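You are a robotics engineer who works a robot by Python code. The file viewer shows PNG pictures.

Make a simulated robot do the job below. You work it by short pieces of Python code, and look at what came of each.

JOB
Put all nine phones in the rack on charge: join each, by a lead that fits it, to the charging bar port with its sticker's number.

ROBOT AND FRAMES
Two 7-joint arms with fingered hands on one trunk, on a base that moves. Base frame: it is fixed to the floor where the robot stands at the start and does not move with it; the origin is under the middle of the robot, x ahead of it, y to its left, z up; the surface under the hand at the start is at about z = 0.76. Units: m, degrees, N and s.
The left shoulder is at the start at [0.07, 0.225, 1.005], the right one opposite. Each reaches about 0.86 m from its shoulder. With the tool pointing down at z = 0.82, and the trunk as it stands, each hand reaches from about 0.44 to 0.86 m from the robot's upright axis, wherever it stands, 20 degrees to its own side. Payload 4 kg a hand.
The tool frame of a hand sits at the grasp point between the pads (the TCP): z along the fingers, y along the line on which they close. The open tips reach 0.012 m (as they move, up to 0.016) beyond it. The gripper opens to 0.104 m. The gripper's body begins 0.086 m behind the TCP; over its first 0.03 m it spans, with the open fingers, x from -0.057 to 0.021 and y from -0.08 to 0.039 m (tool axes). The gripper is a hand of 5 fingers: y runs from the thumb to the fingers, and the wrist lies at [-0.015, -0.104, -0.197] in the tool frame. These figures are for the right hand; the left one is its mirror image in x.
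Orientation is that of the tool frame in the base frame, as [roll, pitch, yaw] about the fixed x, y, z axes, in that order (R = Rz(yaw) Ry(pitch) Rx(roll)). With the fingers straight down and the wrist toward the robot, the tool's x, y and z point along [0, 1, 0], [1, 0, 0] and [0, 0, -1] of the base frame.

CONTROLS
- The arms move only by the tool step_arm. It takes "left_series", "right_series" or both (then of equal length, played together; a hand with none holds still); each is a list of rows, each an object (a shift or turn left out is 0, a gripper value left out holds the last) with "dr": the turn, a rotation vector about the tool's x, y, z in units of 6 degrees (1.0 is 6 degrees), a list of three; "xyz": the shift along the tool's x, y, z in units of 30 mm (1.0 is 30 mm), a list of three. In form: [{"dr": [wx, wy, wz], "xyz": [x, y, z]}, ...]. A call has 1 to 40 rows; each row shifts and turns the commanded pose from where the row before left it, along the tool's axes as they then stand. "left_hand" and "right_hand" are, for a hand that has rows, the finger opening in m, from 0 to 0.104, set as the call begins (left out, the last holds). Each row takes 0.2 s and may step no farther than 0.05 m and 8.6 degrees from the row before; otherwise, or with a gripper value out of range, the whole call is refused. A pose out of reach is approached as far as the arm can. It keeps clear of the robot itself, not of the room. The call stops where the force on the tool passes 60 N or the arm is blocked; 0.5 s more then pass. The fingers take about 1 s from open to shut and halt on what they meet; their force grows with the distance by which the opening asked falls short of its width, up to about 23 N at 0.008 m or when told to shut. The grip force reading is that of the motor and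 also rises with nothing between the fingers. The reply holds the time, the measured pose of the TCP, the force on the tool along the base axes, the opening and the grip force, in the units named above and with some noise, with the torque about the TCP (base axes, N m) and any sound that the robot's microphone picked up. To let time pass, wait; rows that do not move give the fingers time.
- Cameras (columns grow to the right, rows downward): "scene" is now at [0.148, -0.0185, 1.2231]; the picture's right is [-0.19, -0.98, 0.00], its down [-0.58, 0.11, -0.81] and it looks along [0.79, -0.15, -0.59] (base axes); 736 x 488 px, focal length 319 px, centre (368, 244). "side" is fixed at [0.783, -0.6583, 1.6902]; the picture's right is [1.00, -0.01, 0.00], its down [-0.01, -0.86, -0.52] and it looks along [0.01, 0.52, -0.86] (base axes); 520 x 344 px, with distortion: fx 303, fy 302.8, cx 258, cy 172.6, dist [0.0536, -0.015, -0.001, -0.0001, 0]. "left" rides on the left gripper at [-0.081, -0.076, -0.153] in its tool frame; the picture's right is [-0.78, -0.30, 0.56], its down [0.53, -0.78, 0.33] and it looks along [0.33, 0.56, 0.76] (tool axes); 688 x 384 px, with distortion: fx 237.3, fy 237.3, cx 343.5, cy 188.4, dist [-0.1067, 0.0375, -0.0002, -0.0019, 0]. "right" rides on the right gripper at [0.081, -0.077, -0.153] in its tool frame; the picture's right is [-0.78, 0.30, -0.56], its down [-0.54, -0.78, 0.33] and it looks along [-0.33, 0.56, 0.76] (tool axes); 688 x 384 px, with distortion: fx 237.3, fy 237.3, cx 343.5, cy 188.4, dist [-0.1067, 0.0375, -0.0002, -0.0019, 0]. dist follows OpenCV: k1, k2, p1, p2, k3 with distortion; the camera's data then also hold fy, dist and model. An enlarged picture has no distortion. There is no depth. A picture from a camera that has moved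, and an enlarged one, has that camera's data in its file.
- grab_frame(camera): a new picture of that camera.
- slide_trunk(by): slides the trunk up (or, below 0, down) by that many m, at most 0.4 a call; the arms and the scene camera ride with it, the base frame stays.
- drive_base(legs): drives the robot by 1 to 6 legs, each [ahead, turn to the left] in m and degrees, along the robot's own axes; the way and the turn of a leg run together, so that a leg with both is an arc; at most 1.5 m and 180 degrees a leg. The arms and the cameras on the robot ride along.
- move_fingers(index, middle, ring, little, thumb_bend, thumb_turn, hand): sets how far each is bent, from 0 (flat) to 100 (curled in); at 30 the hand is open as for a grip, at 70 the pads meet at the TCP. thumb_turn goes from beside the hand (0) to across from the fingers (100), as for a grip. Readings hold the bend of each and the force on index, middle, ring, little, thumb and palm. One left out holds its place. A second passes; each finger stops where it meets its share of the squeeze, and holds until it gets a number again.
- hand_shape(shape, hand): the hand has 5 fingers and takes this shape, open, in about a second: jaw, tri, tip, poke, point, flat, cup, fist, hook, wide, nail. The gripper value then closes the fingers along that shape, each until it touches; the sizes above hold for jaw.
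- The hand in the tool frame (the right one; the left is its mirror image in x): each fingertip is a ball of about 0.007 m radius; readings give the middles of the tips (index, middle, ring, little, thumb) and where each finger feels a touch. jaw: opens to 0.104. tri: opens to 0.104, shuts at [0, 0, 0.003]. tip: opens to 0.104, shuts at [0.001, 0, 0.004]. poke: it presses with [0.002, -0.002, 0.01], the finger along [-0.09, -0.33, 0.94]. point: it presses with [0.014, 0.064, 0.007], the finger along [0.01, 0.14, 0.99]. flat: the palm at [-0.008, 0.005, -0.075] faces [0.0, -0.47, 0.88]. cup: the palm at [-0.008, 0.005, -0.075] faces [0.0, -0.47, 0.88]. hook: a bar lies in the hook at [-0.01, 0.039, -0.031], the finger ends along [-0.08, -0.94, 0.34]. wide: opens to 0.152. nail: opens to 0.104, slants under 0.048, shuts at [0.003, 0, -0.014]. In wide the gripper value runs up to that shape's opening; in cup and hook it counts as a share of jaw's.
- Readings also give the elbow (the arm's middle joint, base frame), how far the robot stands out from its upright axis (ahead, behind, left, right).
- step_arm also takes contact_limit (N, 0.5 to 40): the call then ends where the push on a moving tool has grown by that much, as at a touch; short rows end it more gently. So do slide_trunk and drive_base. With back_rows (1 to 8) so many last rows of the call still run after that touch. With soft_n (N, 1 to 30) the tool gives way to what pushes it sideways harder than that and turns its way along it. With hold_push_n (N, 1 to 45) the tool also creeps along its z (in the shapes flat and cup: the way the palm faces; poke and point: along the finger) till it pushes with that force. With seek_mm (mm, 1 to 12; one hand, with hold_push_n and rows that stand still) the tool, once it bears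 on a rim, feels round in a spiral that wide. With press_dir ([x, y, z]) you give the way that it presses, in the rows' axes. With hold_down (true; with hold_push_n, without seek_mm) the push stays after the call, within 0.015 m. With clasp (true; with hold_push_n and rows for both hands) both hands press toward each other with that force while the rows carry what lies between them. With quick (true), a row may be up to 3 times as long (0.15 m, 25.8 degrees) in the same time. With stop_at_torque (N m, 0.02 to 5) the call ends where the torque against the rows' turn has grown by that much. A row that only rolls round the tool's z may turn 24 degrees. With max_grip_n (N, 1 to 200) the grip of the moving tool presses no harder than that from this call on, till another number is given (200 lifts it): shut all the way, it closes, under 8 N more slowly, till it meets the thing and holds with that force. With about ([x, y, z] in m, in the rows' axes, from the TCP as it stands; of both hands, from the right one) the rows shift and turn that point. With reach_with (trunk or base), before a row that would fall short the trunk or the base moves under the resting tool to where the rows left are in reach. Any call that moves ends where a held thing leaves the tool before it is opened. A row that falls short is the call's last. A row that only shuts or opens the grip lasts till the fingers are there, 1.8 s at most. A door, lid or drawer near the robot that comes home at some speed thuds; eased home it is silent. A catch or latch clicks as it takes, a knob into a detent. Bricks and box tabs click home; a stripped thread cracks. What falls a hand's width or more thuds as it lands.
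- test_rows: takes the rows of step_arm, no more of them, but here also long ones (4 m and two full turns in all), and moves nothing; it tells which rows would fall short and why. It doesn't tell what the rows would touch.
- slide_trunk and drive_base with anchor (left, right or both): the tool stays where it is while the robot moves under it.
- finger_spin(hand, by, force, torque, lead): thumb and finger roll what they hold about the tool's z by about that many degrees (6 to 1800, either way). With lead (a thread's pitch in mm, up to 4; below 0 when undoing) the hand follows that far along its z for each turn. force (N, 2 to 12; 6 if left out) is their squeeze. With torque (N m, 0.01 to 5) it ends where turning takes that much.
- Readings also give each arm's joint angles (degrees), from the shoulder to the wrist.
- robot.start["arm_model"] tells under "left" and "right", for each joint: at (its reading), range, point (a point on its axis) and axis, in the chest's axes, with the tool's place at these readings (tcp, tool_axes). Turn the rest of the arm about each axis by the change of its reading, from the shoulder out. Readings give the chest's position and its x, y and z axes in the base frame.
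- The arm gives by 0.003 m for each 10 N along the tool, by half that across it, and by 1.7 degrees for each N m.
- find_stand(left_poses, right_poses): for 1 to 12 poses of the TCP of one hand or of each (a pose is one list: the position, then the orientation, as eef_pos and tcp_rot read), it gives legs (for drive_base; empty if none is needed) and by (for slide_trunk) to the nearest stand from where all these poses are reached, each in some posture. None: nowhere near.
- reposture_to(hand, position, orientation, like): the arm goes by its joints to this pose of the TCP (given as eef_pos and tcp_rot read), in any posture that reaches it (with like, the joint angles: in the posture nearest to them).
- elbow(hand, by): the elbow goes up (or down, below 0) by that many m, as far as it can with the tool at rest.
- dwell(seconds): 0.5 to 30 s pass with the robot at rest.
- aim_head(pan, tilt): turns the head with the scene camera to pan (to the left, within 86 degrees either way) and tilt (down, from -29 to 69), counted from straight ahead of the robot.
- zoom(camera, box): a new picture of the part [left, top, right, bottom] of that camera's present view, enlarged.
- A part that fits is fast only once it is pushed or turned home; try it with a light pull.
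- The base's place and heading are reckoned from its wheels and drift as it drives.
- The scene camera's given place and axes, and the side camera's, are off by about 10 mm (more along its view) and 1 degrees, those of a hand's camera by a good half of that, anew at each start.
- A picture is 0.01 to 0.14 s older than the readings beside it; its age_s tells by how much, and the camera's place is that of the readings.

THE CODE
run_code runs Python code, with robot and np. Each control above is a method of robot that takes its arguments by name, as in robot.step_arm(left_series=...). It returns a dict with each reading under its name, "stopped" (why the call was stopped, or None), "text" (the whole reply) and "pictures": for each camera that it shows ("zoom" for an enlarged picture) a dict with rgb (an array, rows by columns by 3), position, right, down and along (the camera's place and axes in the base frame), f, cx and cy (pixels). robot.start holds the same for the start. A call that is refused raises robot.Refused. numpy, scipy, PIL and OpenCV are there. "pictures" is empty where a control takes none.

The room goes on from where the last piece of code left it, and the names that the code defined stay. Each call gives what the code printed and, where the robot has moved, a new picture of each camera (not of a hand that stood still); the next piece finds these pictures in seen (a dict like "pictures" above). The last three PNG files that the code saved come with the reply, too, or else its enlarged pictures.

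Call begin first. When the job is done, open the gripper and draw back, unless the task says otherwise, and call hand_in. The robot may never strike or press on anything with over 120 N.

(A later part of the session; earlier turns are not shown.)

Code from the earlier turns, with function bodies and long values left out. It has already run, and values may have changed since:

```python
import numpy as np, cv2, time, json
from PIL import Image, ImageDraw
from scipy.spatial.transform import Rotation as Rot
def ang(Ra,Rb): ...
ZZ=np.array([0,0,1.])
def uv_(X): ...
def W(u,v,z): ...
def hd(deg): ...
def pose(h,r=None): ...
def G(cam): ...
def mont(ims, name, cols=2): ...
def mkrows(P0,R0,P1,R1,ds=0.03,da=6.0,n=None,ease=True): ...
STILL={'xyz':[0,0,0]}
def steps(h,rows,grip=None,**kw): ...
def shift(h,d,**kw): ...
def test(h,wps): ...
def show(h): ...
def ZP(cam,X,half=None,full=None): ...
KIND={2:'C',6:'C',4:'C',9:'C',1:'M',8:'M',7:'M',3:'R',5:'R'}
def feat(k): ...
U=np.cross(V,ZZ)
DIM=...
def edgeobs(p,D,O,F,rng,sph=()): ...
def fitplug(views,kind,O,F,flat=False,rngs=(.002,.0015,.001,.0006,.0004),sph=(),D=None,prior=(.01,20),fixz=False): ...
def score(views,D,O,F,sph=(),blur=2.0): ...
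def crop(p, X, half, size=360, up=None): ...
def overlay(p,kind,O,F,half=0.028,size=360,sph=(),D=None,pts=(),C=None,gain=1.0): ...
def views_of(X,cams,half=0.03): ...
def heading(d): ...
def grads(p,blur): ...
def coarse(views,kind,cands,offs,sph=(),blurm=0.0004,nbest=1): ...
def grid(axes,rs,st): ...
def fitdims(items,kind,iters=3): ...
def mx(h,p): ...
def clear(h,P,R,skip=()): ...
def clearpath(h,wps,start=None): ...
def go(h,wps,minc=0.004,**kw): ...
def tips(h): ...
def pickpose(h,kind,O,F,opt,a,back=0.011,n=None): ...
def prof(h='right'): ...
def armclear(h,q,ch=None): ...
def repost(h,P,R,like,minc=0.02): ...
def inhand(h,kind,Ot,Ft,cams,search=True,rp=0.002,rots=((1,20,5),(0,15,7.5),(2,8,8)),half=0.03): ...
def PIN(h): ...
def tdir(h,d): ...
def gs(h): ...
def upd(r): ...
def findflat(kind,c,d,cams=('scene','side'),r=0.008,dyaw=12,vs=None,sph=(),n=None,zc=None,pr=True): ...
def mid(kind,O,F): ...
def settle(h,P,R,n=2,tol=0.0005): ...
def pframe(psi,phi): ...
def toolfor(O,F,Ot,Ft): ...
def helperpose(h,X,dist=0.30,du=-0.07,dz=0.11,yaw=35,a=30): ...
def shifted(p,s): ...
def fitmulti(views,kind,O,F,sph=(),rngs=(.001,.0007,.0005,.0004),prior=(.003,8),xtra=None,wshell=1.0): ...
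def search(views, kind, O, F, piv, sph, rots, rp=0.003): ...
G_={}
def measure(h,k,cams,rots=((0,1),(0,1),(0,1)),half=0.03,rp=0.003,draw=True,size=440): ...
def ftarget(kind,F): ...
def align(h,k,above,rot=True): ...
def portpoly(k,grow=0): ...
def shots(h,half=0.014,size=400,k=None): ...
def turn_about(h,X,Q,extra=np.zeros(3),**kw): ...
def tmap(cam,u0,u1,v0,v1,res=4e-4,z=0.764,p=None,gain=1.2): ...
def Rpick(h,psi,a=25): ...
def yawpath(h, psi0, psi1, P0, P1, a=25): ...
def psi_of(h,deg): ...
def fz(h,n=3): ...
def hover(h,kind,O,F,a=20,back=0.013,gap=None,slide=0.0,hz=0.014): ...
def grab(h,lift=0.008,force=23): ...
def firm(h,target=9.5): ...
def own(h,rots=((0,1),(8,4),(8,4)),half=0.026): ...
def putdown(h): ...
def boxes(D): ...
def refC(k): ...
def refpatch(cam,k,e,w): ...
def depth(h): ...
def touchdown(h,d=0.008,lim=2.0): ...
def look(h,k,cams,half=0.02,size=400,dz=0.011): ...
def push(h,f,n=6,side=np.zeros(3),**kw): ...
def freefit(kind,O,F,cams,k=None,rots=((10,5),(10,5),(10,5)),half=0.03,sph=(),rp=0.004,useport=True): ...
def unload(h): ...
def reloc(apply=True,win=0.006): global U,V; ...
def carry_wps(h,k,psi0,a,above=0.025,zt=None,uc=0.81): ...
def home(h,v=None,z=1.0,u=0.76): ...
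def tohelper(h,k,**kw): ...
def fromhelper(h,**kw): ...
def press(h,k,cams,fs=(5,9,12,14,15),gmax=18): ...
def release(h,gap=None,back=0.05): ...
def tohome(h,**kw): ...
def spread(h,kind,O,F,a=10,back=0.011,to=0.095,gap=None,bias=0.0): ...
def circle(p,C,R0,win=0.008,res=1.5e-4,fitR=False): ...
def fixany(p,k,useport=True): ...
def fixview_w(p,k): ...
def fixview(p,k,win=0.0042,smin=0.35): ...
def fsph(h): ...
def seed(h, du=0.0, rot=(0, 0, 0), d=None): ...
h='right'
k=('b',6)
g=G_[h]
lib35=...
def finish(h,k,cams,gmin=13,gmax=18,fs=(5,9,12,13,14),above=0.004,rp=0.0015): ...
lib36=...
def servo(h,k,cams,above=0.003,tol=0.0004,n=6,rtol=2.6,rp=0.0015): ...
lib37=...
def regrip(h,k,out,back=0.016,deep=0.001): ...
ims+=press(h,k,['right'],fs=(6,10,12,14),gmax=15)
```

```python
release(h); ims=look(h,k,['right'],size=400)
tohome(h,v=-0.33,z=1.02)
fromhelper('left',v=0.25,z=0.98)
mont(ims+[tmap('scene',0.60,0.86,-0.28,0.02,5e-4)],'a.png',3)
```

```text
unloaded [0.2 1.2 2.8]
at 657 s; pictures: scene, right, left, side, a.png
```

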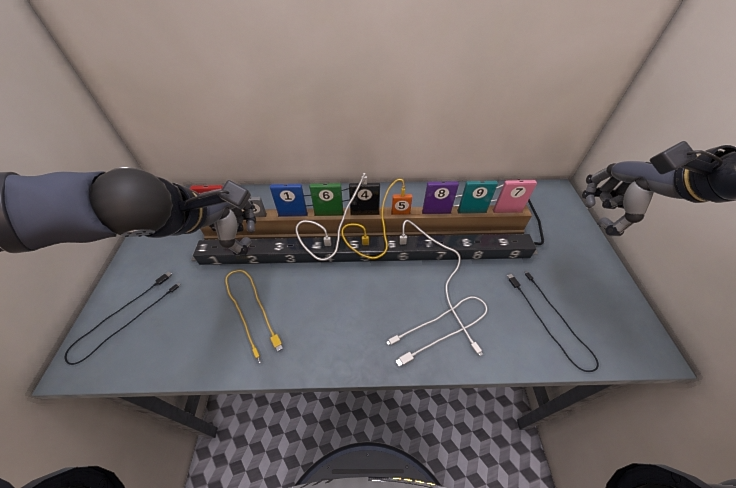

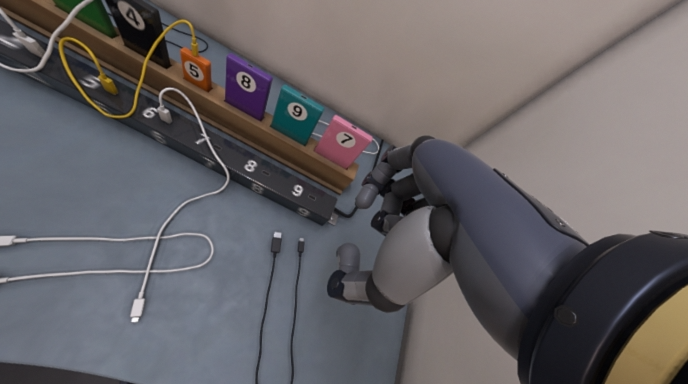

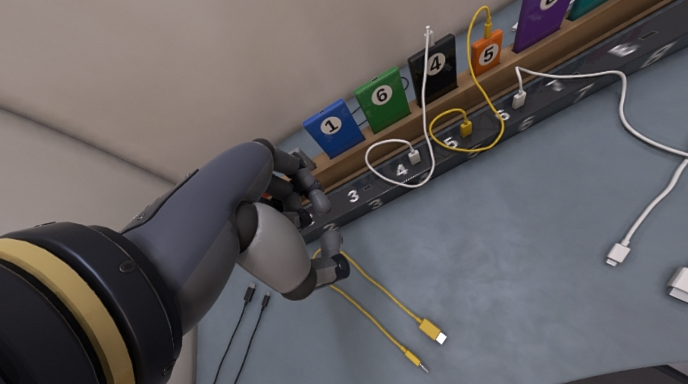

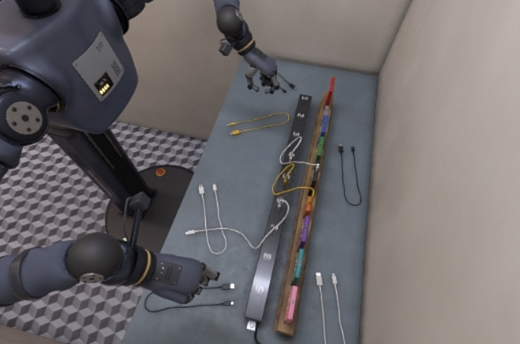

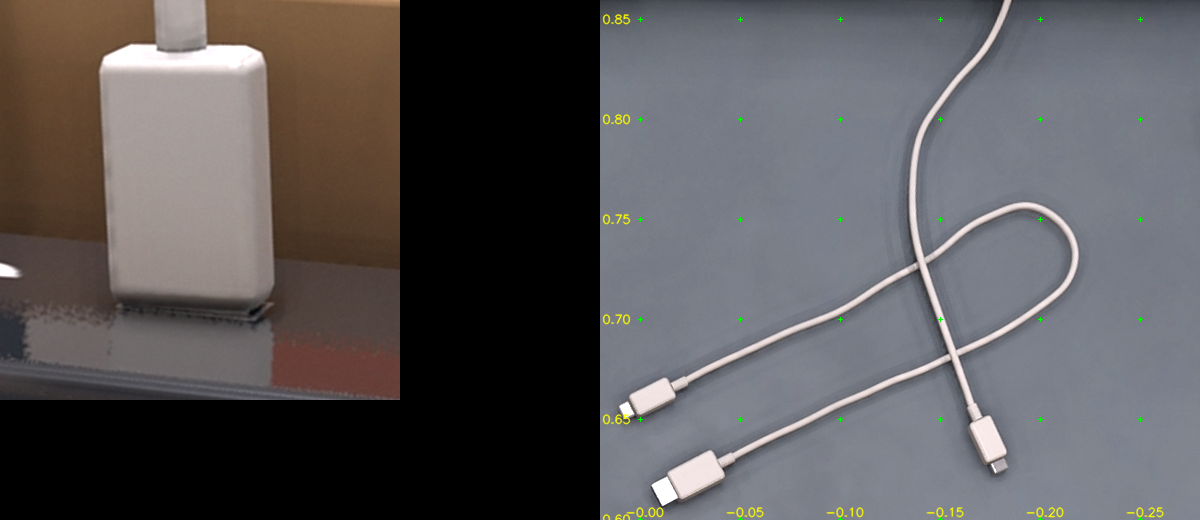

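```python
h='left'
O,F,vs=findflat('C',W(0.640,-0.1735,0),hd(-158),cams=['scene'],r=0.004,dyaw=8)
go(h,[(W(0.68,0.02,0.93),Rpick(h,-135,5))])
ims=hover(h,'C',O,F,a=0,back=0.015); show(h)
ims+=grab(h)
mont(ims,'a.png',4)
```

```text
C score 0.68 mid [ 0.6406 -0.174   0.7624] hd -155.6 [(123, 0.87)]
C score 0.72 mid [ 0.643  -0.1743  0.7624] hd -155.3 [(115, 0.99)]
left uvz [ 0.6472 -0.1692  0.7646] q [ 53.3  -2.6 -96.   85.5  32.7 -52.2  35.7] elbow [0.6132 0.2369 1.0069] F [0.2, -0.5, -0.4] gap 0.0213 ff [0.0, 0.1, 0.0, 0.0, 0.0, 0.0] chest z 1.2064
touch True tip z [0.7679 0.7684] [1.2, 0.1, 0.1, 0.0, 0.1, 0.1]
gap 0.0075 motor 5.0 ff [6.3, 0.0, 0.0, 0.1, 3.9] tips [-0.0036, 0.0097, -0.0141] [-0.0027, -0.0131, -0.0155] touch ([-0.0046, 0.0086, -0.0093], [-0.0028, -0.0076, -0.0131]) F [0.8, -0.7, 3.2] z 0.7531
gap 0.0067 motor 5.5 ff [4.0, 0.0, 0.0, 0.1, 4.0] tips [-0.0047, 0.0088, -0.0127] [-0.0021, -0.0127, -0.0148] touch ([-0.0021, 0.0038, -0.0114], [-0.0032, -0.0075, -0.014]) F [0.6, 0.2, -0.4] z 0.7596
max_grip 9.4 gap 0.0059 motor 8.7 ff [8.1, 0.1, 0.0, 0.0, 8.3] tips [-0.0036, 0.0083, -0.0133] [-0.0035, -0.0128, -0.0146] touch ([-0.0025, 0.0041, -0.01], [-0.0017, -0.007, -0.0107]) F [0.0, 0.7, 0.5] z 0.7596
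own [(84, 0.99)] pinch [-18.    1.7   5.1] tilt a 0.4 skew -5.4 roll 1.1
at 671 s; pictures: scene, left, side, a.png
```

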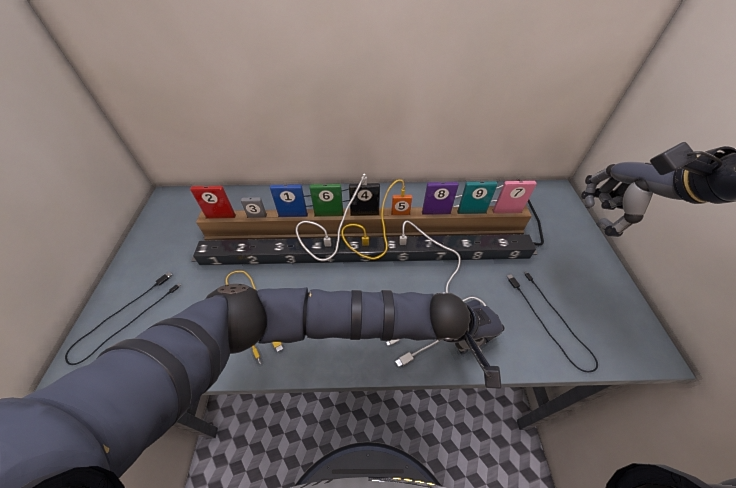

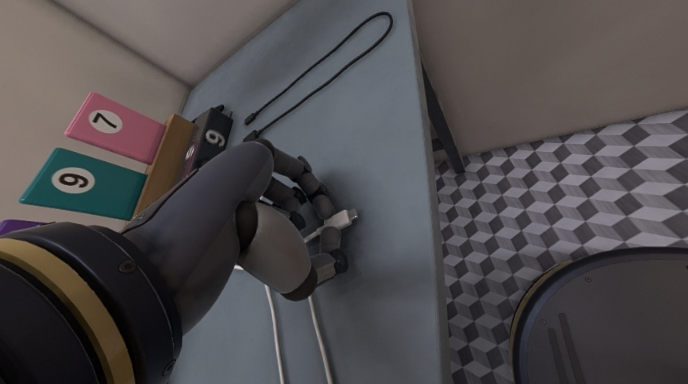

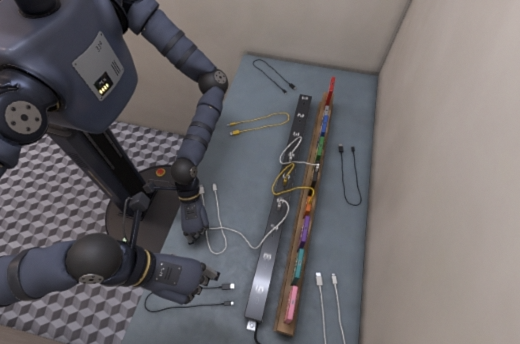

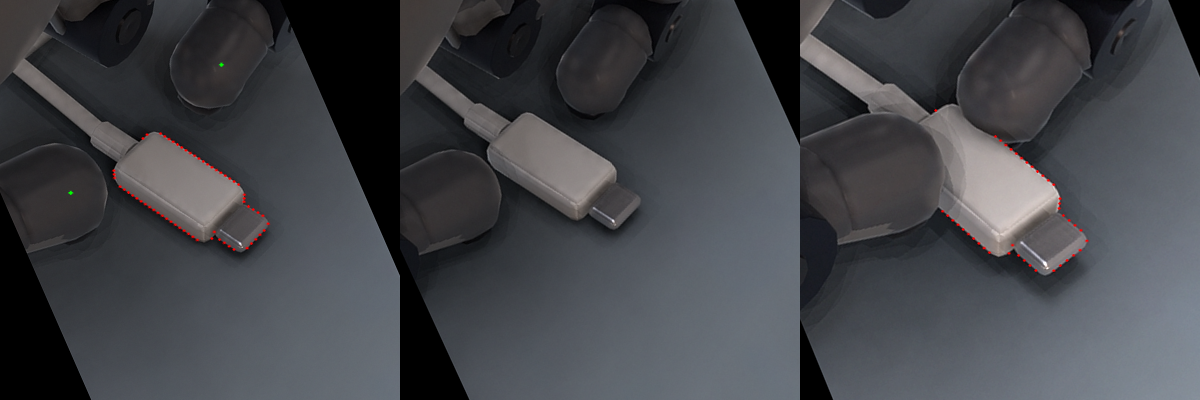

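```python
import inspect, glob
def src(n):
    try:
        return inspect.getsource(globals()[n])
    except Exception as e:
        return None
import re
files=sorted(glob.glob('lib*.py'), key=lambda s:int(re.findall(r'\d+',s)[0]))
print(files)
alltxt={f:open(f).read() for f in files}
def lastdef(n):
    out=None
    for f in files:
        t=alltxt[f]
        for m in re.finditer(r'^def '+n+r'\(.*?(?=^\S)', t+'\nX', flags=re.S|re.M):
            out=(f,m.group(0))
    return out
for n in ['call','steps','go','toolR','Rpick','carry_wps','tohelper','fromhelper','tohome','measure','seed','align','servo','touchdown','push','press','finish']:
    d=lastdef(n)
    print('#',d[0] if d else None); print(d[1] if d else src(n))
```

```text
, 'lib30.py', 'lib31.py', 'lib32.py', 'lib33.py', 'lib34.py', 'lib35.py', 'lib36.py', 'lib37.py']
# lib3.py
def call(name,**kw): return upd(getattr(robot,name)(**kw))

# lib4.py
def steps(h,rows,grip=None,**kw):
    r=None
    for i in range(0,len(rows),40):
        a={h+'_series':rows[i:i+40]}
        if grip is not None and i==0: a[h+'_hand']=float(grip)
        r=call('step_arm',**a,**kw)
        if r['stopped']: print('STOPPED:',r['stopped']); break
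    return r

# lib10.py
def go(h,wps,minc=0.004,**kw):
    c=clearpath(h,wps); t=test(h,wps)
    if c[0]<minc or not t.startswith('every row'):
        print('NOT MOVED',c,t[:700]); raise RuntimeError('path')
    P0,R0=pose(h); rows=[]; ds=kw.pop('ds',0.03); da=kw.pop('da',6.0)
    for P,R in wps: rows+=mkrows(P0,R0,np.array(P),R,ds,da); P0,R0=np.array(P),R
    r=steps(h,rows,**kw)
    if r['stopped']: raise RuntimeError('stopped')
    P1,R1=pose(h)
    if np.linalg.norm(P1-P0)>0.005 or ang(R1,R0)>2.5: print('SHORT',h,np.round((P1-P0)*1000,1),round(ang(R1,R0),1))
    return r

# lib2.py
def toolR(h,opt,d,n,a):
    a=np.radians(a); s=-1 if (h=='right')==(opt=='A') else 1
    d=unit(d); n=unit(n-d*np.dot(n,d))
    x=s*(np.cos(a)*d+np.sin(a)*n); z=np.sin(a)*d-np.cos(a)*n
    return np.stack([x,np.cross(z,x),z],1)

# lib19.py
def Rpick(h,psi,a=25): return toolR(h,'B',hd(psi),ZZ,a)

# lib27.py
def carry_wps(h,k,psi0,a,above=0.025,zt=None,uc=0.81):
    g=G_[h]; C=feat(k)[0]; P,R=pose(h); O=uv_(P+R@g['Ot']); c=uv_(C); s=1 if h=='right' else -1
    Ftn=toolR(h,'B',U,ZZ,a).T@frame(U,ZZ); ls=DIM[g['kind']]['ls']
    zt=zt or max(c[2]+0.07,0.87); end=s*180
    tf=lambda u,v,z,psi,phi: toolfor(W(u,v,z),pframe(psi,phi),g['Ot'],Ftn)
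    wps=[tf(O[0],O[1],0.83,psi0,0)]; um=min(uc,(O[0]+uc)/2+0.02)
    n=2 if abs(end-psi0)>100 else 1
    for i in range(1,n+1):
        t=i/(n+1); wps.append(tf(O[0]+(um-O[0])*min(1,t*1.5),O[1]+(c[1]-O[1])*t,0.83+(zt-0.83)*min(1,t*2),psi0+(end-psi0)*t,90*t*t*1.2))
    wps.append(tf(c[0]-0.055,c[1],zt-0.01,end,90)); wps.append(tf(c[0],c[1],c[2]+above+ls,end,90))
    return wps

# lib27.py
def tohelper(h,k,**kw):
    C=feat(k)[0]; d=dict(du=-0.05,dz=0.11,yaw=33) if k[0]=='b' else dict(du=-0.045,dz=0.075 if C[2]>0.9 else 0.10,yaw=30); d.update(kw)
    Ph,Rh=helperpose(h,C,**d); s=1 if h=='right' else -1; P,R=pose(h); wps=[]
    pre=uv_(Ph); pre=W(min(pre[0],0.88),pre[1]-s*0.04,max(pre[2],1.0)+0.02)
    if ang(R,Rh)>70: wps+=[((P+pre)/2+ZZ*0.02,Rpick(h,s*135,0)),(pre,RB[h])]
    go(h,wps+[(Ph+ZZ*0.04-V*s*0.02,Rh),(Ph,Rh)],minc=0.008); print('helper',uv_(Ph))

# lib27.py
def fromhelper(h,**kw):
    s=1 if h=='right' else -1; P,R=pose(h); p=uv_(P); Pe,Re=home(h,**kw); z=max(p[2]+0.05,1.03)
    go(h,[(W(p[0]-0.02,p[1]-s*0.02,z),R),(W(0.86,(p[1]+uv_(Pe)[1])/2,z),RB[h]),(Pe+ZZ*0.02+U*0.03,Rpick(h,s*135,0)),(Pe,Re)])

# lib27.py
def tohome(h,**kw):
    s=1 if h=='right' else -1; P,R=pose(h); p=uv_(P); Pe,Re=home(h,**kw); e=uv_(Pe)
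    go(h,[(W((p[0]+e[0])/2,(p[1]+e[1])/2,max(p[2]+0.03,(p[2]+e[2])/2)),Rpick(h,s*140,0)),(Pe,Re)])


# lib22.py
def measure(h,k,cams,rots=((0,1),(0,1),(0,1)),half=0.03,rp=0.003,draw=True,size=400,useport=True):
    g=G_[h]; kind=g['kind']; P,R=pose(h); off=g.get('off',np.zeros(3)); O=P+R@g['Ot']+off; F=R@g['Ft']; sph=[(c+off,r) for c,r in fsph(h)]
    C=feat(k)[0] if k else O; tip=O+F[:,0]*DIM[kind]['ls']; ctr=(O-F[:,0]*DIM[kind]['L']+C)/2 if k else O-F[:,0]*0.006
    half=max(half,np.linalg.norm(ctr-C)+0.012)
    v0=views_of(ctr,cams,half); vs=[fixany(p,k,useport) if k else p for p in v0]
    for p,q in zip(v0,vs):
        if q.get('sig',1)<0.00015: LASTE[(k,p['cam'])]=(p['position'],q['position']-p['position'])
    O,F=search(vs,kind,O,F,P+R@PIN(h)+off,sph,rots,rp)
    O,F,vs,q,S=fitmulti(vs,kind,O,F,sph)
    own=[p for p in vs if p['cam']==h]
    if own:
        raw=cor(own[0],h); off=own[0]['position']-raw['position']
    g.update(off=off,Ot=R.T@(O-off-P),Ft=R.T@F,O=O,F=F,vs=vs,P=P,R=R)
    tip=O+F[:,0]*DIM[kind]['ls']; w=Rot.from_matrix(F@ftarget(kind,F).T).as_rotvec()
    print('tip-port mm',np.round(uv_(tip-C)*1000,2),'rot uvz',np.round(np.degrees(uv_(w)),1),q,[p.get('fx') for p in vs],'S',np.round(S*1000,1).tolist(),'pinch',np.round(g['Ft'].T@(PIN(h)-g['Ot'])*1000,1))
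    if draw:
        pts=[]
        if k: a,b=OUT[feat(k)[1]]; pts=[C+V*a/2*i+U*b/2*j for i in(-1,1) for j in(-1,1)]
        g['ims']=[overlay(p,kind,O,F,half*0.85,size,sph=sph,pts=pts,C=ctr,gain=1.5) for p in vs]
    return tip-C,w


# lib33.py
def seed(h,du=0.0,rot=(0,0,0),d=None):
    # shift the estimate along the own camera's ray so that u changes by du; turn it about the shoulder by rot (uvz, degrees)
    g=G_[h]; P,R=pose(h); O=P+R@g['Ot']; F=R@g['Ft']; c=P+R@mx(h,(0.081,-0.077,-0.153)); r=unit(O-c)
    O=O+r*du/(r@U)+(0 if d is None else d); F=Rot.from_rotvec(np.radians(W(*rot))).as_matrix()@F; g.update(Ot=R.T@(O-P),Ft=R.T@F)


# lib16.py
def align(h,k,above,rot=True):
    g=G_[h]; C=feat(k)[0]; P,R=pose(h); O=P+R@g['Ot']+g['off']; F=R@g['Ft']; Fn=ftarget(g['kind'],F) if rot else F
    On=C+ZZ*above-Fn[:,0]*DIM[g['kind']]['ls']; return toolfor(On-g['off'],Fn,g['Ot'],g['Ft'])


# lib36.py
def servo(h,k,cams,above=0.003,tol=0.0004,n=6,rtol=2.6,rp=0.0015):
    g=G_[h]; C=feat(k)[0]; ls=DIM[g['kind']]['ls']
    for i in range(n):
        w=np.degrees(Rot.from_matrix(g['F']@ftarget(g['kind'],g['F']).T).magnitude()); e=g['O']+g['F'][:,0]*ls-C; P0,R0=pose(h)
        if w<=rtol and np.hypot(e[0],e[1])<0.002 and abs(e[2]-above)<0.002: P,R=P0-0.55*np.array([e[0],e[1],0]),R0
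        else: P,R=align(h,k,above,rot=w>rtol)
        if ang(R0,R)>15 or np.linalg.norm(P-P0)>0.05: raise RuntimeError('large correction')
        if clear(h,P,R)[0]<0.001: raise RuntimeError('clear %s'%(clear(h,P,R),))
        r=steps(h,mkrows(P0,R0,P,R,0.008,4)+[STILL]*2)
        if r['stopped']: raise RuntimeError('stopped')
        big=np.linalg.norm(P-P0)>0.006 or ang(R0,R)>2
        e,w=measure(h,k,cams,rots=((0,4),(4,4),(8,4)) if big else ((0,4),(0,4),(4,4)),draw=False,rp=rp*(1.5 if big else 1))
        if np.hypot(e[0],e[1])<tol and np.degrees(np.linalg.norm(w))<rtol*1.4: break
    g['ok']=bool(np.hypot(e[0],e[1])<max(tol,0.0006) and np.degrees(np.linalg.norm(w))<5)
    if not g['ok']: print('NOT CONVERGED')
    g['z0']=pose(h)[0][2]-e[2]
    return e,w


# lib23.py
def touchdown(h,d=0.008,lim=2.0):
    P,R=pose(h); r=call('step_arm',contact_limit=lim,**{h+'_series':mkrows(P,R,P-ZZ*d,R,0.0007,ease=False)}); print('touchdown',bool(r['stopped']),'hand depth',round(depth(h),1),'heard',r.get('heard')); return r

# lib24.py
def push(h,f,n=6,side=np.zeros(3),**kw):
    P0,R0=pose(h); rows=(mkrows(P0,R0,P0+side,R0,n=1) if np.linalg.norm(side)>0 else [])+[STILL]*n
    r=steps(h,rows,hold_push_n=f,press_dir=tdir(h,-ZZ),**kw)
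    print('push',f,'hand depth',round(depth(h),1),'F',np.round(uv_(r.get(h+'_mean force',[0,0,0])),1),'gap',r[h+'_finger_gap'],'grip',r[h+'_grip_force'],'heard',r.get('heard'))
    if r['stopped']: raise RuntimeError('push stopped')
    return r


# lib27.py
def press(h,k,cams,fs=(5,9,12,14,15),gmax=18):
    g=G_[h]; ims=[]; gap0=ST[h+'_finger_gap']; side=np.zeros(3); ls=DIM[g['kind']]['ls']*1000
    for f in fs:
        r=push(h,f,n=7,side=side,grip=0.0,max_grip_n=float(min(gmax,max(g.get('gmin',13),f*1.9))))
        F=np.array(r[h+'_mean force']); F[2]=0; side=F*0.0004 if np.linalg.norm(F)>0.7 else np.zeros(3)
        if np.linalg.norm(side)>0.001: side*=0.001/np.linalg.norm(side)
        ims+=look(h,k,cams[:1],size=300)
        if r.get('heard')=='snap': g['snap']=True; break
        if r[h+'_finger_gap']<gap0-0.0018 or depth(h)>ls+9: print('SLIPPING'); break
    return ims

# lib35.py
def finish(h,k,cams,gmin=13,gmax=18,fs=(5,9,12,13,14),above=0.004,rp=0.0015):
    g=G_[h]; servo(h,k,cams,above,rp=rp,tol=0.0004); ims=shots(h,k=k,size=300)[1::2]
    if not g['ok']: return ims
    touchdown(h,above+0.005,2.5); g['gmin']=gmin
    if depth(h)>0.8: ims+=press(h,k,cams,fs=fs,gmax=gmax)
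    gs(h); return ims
at 671 s; pictures: none, as the robot has not moved
```

```python
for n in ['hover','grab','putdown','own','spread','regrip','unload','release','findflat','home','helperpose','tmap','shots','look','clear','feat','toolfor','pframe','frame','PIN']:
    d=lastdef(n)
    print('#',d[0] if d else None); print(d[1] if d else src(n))
print(DIM,KIND)
```

```text
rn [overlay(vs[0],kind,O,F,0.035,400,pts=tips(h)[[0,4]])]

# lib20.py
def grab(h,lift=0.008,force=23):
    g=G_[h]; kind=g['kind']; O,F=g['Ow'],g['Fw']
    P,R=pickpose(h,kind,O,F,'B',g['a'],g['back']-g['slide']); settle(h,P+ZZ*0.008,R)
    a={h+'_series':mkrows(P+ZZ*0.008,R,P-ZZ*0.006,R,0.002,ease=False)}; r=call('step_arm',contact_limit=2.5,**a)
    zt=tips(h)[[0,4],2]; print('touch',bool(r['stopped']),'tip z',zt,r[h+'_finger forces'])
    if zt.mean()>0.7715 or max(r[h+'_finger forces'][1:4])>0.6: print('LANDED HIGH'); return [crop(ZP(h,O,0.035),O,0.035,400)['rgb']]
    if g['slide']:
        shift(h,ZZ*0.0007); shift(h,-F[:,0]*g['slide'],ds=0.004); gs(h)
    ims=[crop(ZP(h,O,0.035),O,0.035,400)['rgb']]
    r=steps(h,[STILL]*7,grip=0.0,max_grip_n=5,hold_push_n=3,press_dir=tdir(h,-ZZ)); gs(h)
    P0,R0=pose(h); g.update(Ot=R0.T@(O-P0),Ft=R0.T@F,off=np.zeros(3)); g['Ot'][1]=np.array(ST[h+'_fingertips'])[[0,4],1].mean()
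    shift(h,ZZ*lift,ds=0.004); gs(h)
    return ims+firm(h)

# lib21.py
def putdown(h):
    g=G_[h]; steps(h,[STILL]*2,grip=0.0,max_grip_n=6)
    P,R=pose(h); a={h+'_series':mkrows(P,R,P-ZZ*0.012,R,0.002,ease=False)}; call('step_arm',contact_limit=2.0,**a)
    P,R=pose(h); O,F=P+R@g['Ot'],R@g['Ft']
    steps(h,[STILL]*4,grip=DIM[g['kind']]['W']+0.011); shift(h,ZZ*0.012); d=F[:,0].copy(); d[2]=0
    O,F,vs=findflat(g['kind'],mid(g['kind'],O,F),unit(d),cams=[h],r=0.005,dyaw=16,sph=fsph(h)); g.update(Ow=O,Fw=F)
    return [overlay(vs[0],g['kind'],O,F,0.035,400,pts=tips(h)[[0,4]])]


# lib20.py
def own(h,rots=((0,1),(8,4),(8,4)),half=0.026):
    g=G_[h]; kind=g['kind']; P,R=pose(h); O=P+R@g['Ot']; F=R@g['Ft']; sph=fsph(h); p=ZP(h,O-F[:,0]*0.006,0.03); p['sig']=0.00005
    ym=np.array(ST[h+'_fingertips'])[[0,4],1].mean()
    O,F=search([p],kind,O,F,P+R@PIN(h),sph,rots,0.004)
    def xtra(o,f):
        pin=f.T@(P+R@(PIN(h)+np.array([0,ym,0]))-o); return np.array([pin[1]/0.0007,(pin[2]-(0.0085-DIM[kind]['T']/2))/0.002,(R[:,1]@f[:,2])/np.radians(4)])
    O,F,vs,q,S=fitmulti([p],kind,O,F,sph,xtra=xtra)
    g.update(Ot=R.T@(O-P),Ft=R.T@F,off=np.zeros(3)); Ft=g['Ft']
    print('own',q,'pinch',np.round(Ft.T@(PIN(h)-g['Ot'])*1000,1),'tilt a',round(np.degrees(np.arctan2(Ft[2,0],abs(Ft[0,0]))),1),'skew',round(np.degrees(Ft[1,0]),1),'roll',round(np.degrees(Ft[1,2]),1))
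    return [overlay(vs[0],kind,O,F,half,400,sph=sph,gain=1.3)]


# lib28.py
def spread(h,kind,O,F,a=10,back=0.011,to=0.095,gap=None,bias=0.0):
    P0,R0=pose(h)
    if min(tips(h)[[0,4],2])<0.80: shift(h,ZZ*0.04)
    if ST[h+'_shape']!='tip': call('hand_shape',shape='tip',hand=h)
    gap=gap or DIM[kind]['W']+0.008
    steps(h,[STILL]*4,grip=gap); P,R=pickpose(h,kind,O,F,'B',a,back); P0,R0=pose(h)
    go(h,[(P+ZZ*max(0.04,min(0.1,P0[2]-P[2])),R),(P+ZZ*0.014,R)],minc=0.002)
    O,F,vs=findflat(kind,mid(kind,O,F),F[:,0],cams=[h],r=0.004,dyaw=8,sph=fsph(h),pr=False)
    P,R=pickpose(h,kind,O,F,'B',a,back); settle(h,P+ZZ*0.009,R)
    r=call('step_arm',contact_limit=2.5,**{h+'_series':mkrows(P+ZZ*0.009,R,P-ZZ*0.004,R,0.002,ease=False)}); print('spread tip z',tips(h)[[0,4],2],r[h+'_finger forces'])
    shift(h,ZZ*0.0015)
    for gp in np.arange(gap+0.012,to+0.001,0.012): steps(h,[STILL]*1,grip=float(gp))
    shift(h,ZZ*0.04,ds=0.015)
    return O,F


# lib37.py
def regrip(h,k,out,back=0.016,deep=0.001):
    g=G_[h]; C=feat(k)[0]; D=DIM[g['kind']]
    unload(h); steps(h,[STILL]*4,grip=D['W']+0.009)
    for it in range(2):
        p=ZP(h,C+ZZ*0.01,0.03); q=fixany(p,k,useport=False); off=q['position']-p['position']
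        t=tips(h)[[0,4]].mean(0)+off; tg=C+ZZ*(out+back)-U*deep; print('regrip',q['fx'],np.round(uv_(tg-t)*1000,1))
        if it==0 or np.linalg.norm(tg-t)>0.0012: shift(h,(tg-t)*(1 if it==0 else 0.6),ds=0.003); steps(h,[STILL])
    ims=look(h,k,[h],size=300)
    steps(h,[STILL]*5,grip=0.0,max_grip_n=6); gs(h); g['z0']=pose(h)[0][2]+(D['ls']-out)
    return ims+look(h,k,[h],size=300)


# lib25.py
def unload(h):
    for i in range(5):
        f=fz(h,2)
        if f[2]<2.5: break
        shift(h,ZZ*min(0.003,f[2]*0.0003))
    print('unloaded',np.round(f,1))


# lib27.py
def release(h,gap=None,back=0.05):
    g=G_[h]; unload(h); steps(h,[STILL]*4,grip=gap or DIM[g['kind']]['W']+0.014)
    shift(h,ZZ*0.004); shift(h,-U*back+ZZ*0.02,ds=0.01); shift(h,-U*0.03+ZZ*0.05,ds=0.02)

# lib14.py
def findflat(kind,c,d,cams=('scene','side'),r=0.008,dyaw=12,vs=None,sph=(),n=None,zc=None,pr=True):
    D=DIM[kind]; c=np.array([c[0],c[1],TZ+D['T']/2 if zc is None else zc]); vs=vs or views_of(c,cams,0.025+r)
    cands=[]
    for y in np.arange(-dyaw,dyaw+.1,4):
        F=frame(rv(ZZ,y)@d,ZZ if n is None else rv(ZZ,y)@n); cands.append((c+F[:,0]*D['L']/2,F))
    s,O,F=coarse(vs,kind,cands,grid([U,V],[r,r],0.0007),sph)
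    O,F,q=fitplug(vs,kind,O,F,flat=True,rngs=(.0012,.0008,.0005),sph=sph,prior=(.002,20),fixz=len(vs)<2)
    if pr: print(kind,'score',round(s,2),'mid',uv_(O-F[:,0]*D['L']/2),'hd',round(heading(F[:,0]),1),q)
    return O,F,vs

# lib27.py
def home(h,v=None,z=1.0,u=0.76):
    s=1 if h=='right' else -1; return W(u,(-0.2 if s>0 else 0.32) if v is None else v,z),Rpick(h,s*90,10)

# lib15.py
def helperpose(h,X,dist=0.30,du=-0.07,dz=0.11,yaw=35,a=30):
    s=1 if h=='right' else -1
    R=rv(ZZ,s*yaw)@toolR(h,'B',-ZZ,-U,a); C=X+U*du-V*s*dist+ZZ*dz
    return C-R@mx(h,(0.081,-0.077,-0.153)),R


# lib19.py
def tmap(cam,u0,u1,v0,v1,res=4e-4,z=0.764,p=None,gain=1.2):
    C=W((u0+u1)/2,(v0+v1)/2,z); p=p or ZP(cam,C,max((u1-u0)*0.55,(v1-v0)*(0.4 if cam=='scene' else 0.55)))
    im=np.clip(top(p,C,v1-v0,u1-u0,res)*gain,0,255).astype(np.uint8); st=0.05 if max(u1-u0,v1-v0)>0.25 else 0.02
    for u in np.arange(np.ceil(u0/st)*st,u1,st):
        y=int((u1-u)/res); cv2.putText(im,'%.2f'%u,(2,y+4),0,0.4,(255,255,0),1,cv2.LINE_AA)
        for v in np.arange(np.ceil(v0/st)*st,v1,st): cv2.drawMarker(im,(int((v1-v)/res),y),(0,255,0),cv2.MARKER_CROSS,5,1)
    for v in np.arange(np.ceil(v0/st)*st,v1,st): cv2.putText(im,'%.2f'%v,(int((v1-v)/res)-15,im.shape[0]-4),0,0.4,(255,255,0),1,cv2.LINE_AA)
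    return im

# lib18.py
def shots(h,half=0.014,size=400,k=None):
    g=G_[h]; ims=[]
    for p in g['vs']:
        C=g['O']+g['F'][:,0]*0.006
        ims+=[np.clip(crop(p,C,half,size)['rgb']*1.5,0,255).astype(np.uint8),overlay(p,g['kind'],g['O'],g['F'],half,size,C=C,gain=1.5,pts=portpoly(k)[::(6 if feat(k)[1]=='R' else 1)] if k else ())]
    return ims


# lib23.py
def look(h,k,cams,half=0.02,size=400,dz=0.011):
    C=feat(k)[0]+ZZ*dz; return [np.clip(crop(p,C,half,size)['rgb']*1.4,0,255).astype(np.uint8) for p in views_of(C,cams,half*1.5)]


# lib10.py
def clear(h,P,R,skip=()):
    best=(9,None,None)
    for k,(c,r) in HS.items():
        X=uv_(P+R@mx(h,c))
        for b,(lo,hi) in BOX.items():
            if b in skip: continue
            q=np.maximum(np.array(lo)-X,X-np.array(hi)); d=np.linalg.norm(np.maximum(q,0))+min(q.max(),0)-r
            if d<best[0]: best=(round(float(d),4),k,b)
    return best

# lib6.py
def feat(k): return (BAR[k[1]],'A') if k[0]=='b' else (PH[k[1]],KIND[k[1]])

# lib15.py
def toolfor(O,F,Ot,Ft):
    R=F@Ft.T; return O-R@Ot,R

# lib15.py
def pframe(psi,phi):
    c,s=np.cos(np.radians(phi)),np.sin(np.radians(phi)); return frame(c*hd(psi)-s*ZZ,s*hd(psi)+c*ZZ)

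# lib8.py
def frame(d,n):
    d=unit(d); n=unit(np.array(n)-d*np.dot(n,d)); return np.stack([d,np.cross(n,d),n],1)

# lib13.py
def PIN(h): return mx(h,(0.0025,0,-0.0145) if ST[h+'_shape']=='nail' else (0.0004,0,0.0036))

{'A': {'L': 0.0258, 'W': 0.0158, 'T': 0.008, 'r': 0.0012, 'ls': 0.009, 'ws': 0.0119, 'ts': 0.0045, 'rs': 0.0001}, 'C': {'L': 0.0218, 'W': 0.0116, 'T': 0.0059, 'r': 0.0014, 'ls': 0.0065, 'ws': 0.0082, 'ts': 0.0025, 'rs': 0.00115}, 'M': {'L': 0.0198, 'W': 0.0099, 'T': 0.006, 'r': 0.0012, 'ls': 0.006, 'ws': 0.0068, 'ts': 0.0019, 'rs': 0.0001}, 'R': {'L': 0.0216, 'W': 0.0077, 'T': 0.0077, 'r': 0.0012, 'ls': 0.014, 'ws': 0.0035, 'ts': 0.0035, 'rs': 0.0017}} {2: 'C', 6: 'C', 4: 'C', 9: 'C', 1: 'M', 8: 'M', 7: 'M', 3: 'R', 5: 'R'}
at 671 s; pictures: none, as the robot has not moved
```

```python
for c in ['scene','side','left']:
    r=robot.grab_frame(camera=c); Image.fromarray(r['pictures'][c]['rgb']).save(c+'.png')
gs('left'); print(uv_(pose('left')[0]))
```

```text
gap 0.0059 motor 8.7 ff [8.1, 0.1, 0.0, 0.0, 8.3] tips [-0.0036, 0.0083, -0.0133] [-0.0035, -0.0128, -0.0146] touch ([-0.0025, 0.0041, -0.01], [-0.0017, -0.007, -0.0107]) F [0.0, 0.7, 0.5] z 0.7596
[ 0.6492 -0.1721  0.7596]
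at 671 s; pictures: scene.png, side.png, left.png
```

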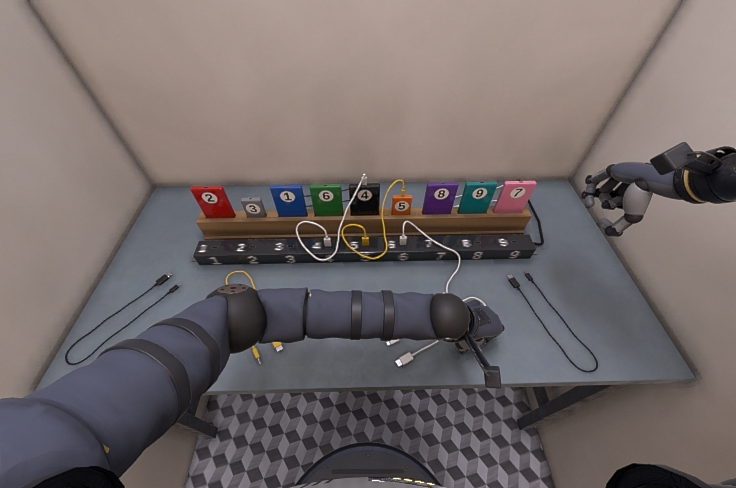

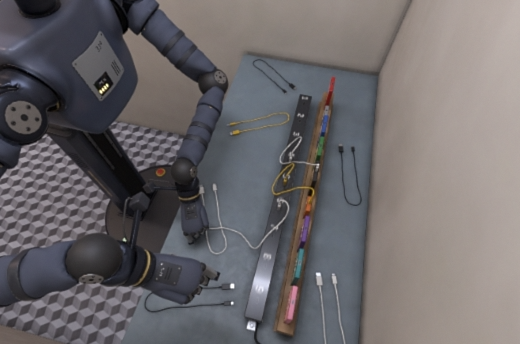

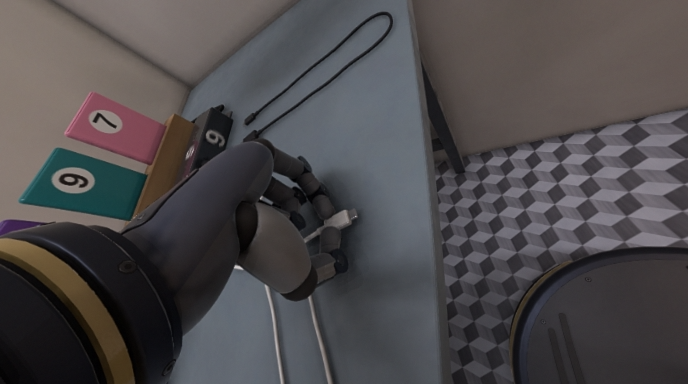

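```python
k=('p',6); h='left'
wps=carry_wps(h,k,-155,0,above=0.03,zt=0.98)
for P,R in wps: print(uv_(P),clear(h,P,R))
print(test(h,wps))
go(h,wps[:-1],ds=0.02,da=5); gs(h)
mont(own(h),'a.png',1)
```

```text
[ 0.6492 -0.172   0.8207] (0.0837, 'pip_m', 'table')
[ 0.7346 -0.017   0.9808] (0.2388, 'pip_m', 'bar')
[0.9306 0.1371 0.9902] (0.0887, 'pip_i', 'ph6')
[0.9856 0.1371 0.9745] (0.0446, 'pip_i', 'ph6')
every row is in reach
left fingertips at the last pose, as now bent (base frame): [[0.975, -0.114, 0.97], [0.934, -0.092, 0.982], [0.928, -0.089, 0.999], [0.924, -0.087, 1.011], [0.979, -0.092, 0.971]]
gap 0.0062 motor 9.8 ff [8.7, 0.0, 0.0, 0.0, 8.9] tips [-0.004, 0.01, -0.0135] [-0.0034, -0.0139, -0.015] touch ([-0.0003, 0.0037, -0.0095], [-0.0016, -0.0081, -0.0099]) F [0.0, 0.3, -0.6] z 0.9899
own [(104, 0.86)] pinch [-18.2   3.3   7.9] tilt a -2.0 skew -0.0 roll 1.0
at 678 s; pictures: scene, left, side, a.png
```

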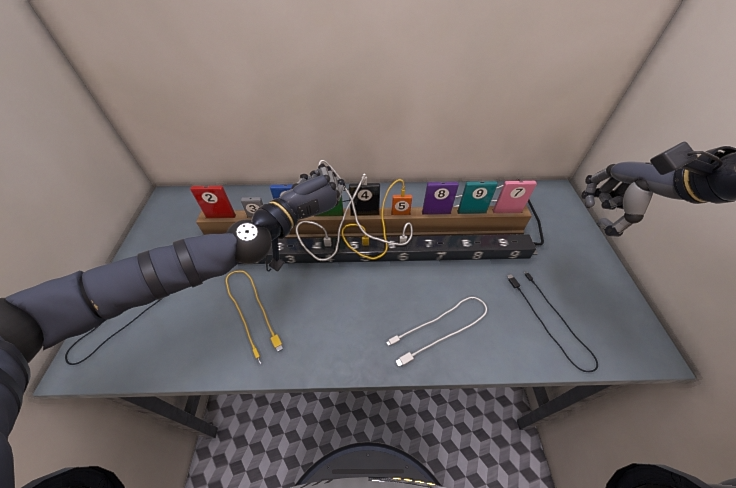

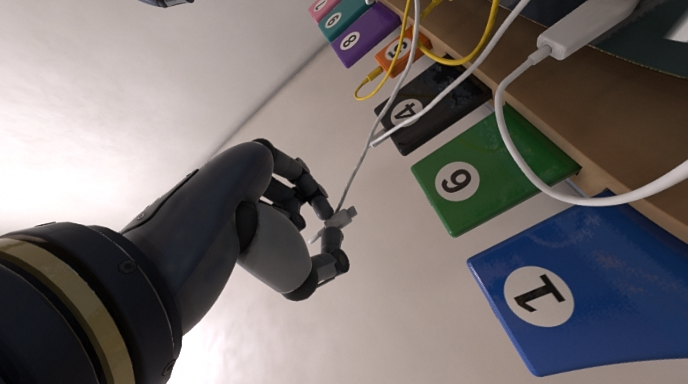

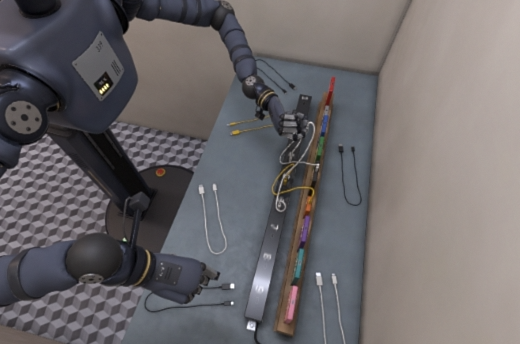

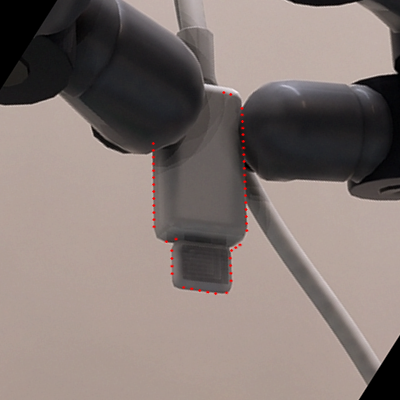

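```python
go(h,carry_wps(h,k,-155,0,above=0.03,zt=0.98)[-1:],ds=0.015,da=5)
tohelper('right',k,du=-0.05,dz=0.13,dist=0.36)
measure(h,k,['left','right'],rots=((8,8),(8,4),(8,4)),rp=0.004)
mont(G_[h]['ims'],'a.png',2); gs(h)
```

```text
helper [ 1.0375 -0.0662  1.0415]
tip-port mm [ 1.36  1.35 31.85] rot uvz [ 3.2 -3.  -1.1] [(86, 0.98), (74, 0.85)] [('stk', 1.0, [-0.3, -0.4, 0.2]), (0.88, [0.3, -0.0, 0.0])] S [[-0.1, 0.0], [-0.0, 0.0]] pinch [-17.4   2.8   6.8]
gap 0.0051 motor 9.3 ff [8.1, 0.1, 0.0, 0.1, 8.3] tips [-0.0028, 0.0091, -0.0135] [-0.0021, -0.0124, -0.0149] touch ([0.0, 0.0043, -0.009], [-0.0006, -0.0081, -0.0106]) F [-0.1, 0.4, 0.4] z 0.9752
at 686 s; pictures: scene, right, left, side, a.png
```

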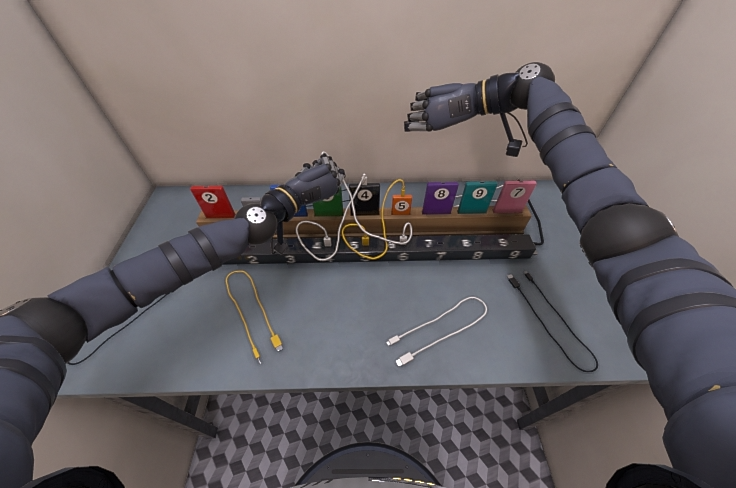

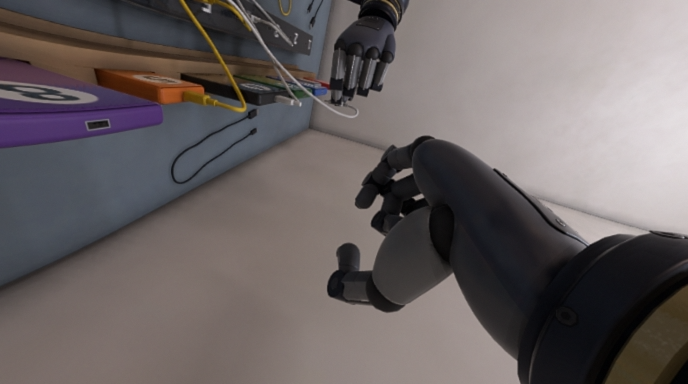

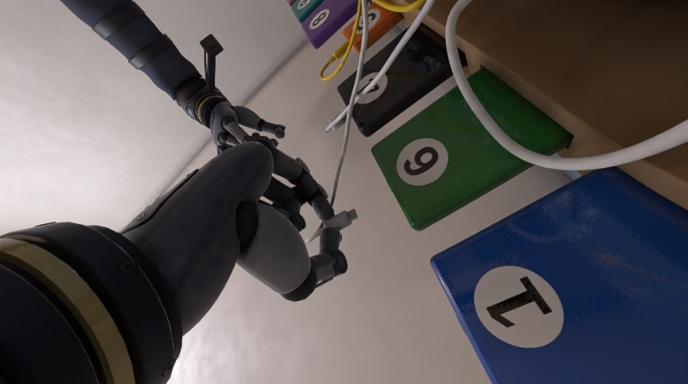

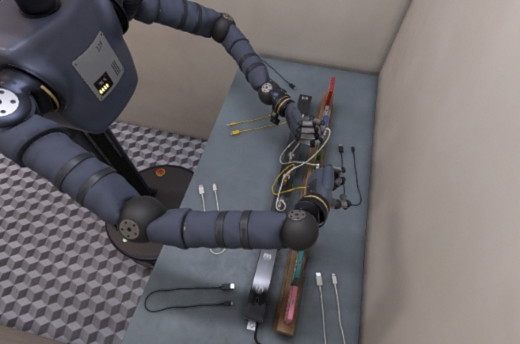

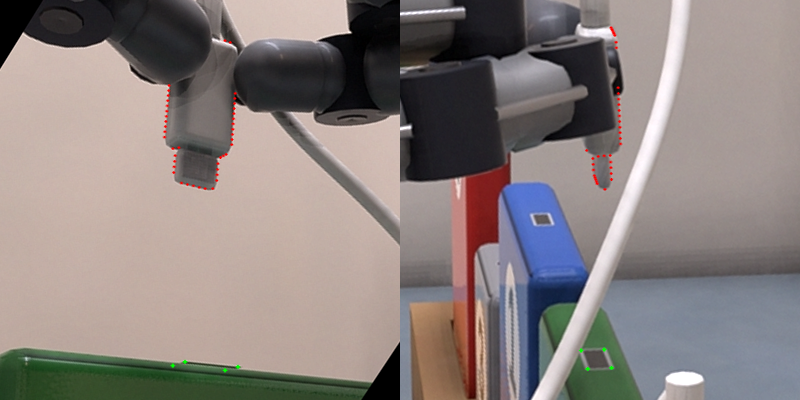

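```python
cams=['left','right']
servo(h,k,cams,0.004,rp=0.0015,tol=0.0004)
mont(shots(h,k=k,size=350),'a.png',4); gs(h)
```

```text
tip-port mm [ 0.9  -0.78  3.98] rot uvz [-0.3  0.2 -2.4] [(88, 1.0), (65, 0.85)] [('stk', 1.0, [-0.3, -0.6, -0.1]), (0.76, [0.4, -0.1, -0.2])] S [[-0.0, 0.0], [-0.0, -0.0]] pinch [-17.    3.7   7.1]
tip-port mm [ 0.58 -0.03  3.51] rot uvz [-0.  -0.1 -2.1] [(86, 1.0), (75, 0.73)] [('stk', 1.0, [-0.6, -0.7, 1.0]), (0.73, [0.5, -0.1, -0.2])] S [[-0.0, 0.0], [-0.0, 0.0]] pinch [-17.9   3.2   7.5]
tip-port mm [ 0.54 -0.17  3.45] rot uvz [-0.2 -0.1 -2. ] [(90, 0.99), (80, 0.68)] [('stk', 1.0, [-0.5, -0.7, 0.9]), (0.7, [0.5, -0.1, -0.2])] S [[-0.0, 0.0], [-0.0, 0.0]] pinch [-17.8   3.3   7.5]
tip-port mm [-0.21 -0.06  3.09] rot uvz [-0.3 -0.2 -0.7] [(95, 0.94), (80, 0.74)] [('stk', 1.0, [-0.6, -1.1, 0.1]), (0.69, [0.5, -0.1, -0.2])] S [[-0.0, 0.0], [-0.0, 0.0]] pinch [-18.6   3.5   7.4]
gap 0.0047 motor 9.3 ff [8.4, 0.0, 0.1, 0.0, 8.4] tips [-0.0038, 0.0089, -0.0132] [-0.0022, -0.013, -0.0141] touch ([-0.0006, 0.0046, -0.0084], [-0.0019, -0.0088, -0.0096]) F [0.2, -0.1, -0.5] z 0.9476
at 690 s; pictures: scene, left, side, a.png
```

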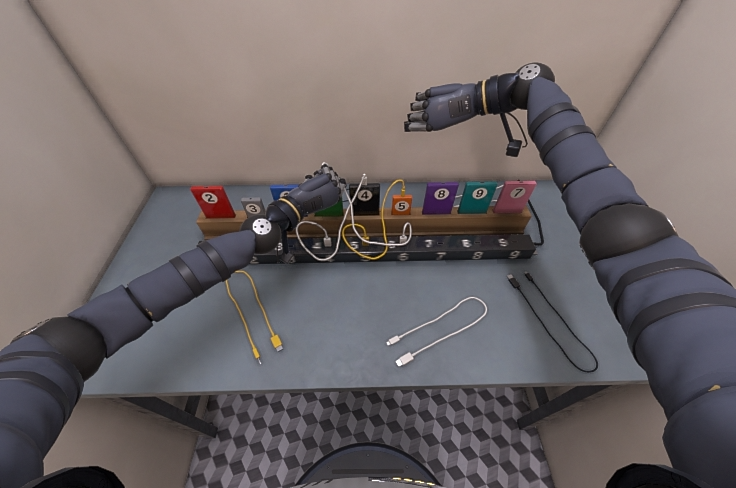

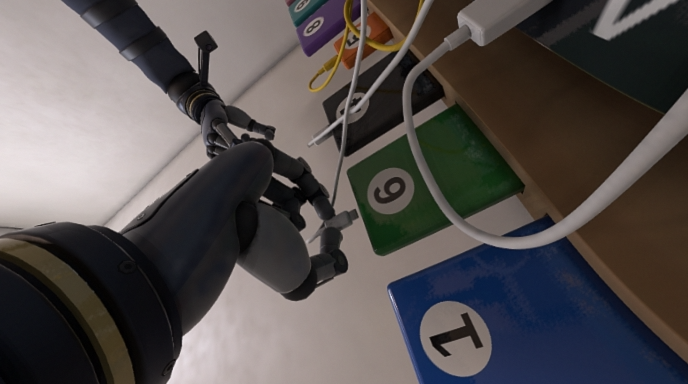

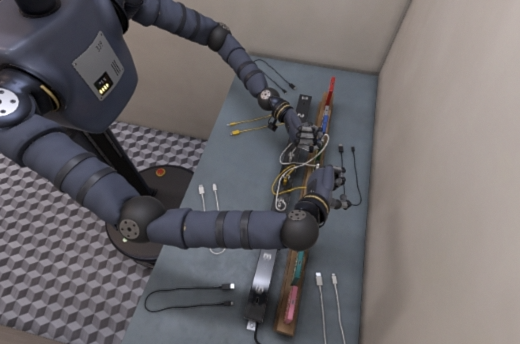

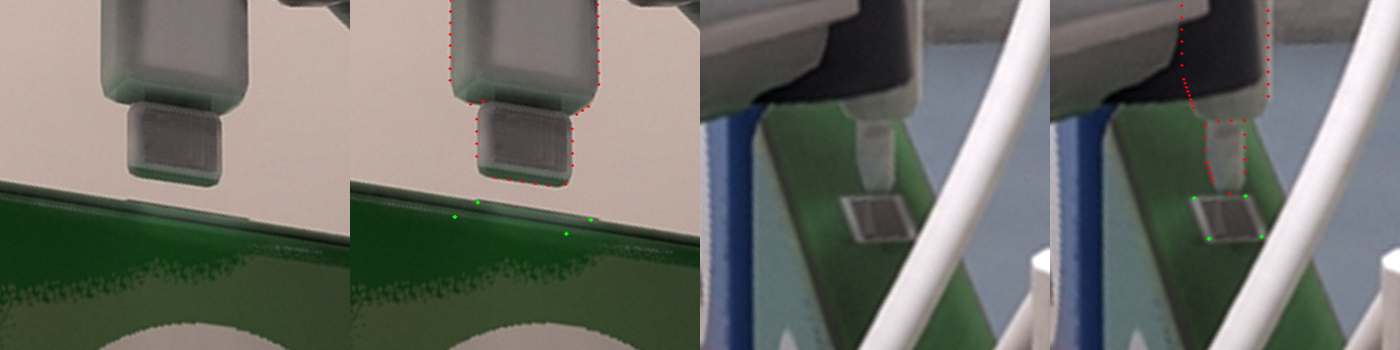

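```python
touchdown(h,0.008,2.5); G_[h]['gmin']=9.4
ims=look(h,k,cams[:1],size=300)
if depth(h)>0.8: ims+=press(h,k,cams,fs=(4,7,10,12,13),gmax=16)
gs(h); ims+=look(h,k,cams[1:],size=300); mont(ims,'a.png',4)
```

```text
touchdown True hand depth 3.4 heard None
push 4 hand depth 3.1 F [-0.6  0.1  3.1] gap 0.005 grip 9.3 heard None
push 7 hand depth 4.2 F [-0.8 -0.3  5.6] gap 0.0043 grip 13.6 heard None
push 10 hand depth 15.7 F [-0.9 -0.5  5.3] gap 0.0038 grip 15.8 heard None
SLIPPING
gap 0.0038 motor 15.8 ff [15.4, 0.0, 0.1, 0.1, 15.0] tips [-0.003, 0.0088, -0.0125] [0.0002, -0.0125, -0.0136] touch ([0.0016, 0.0041, -0.0074], [0.0036, -0.0081, -0.0073]) F [-1.0, -0.7, 3.5] z 0.9288
at 699 s; pictures: scene, left, side, a.png
```

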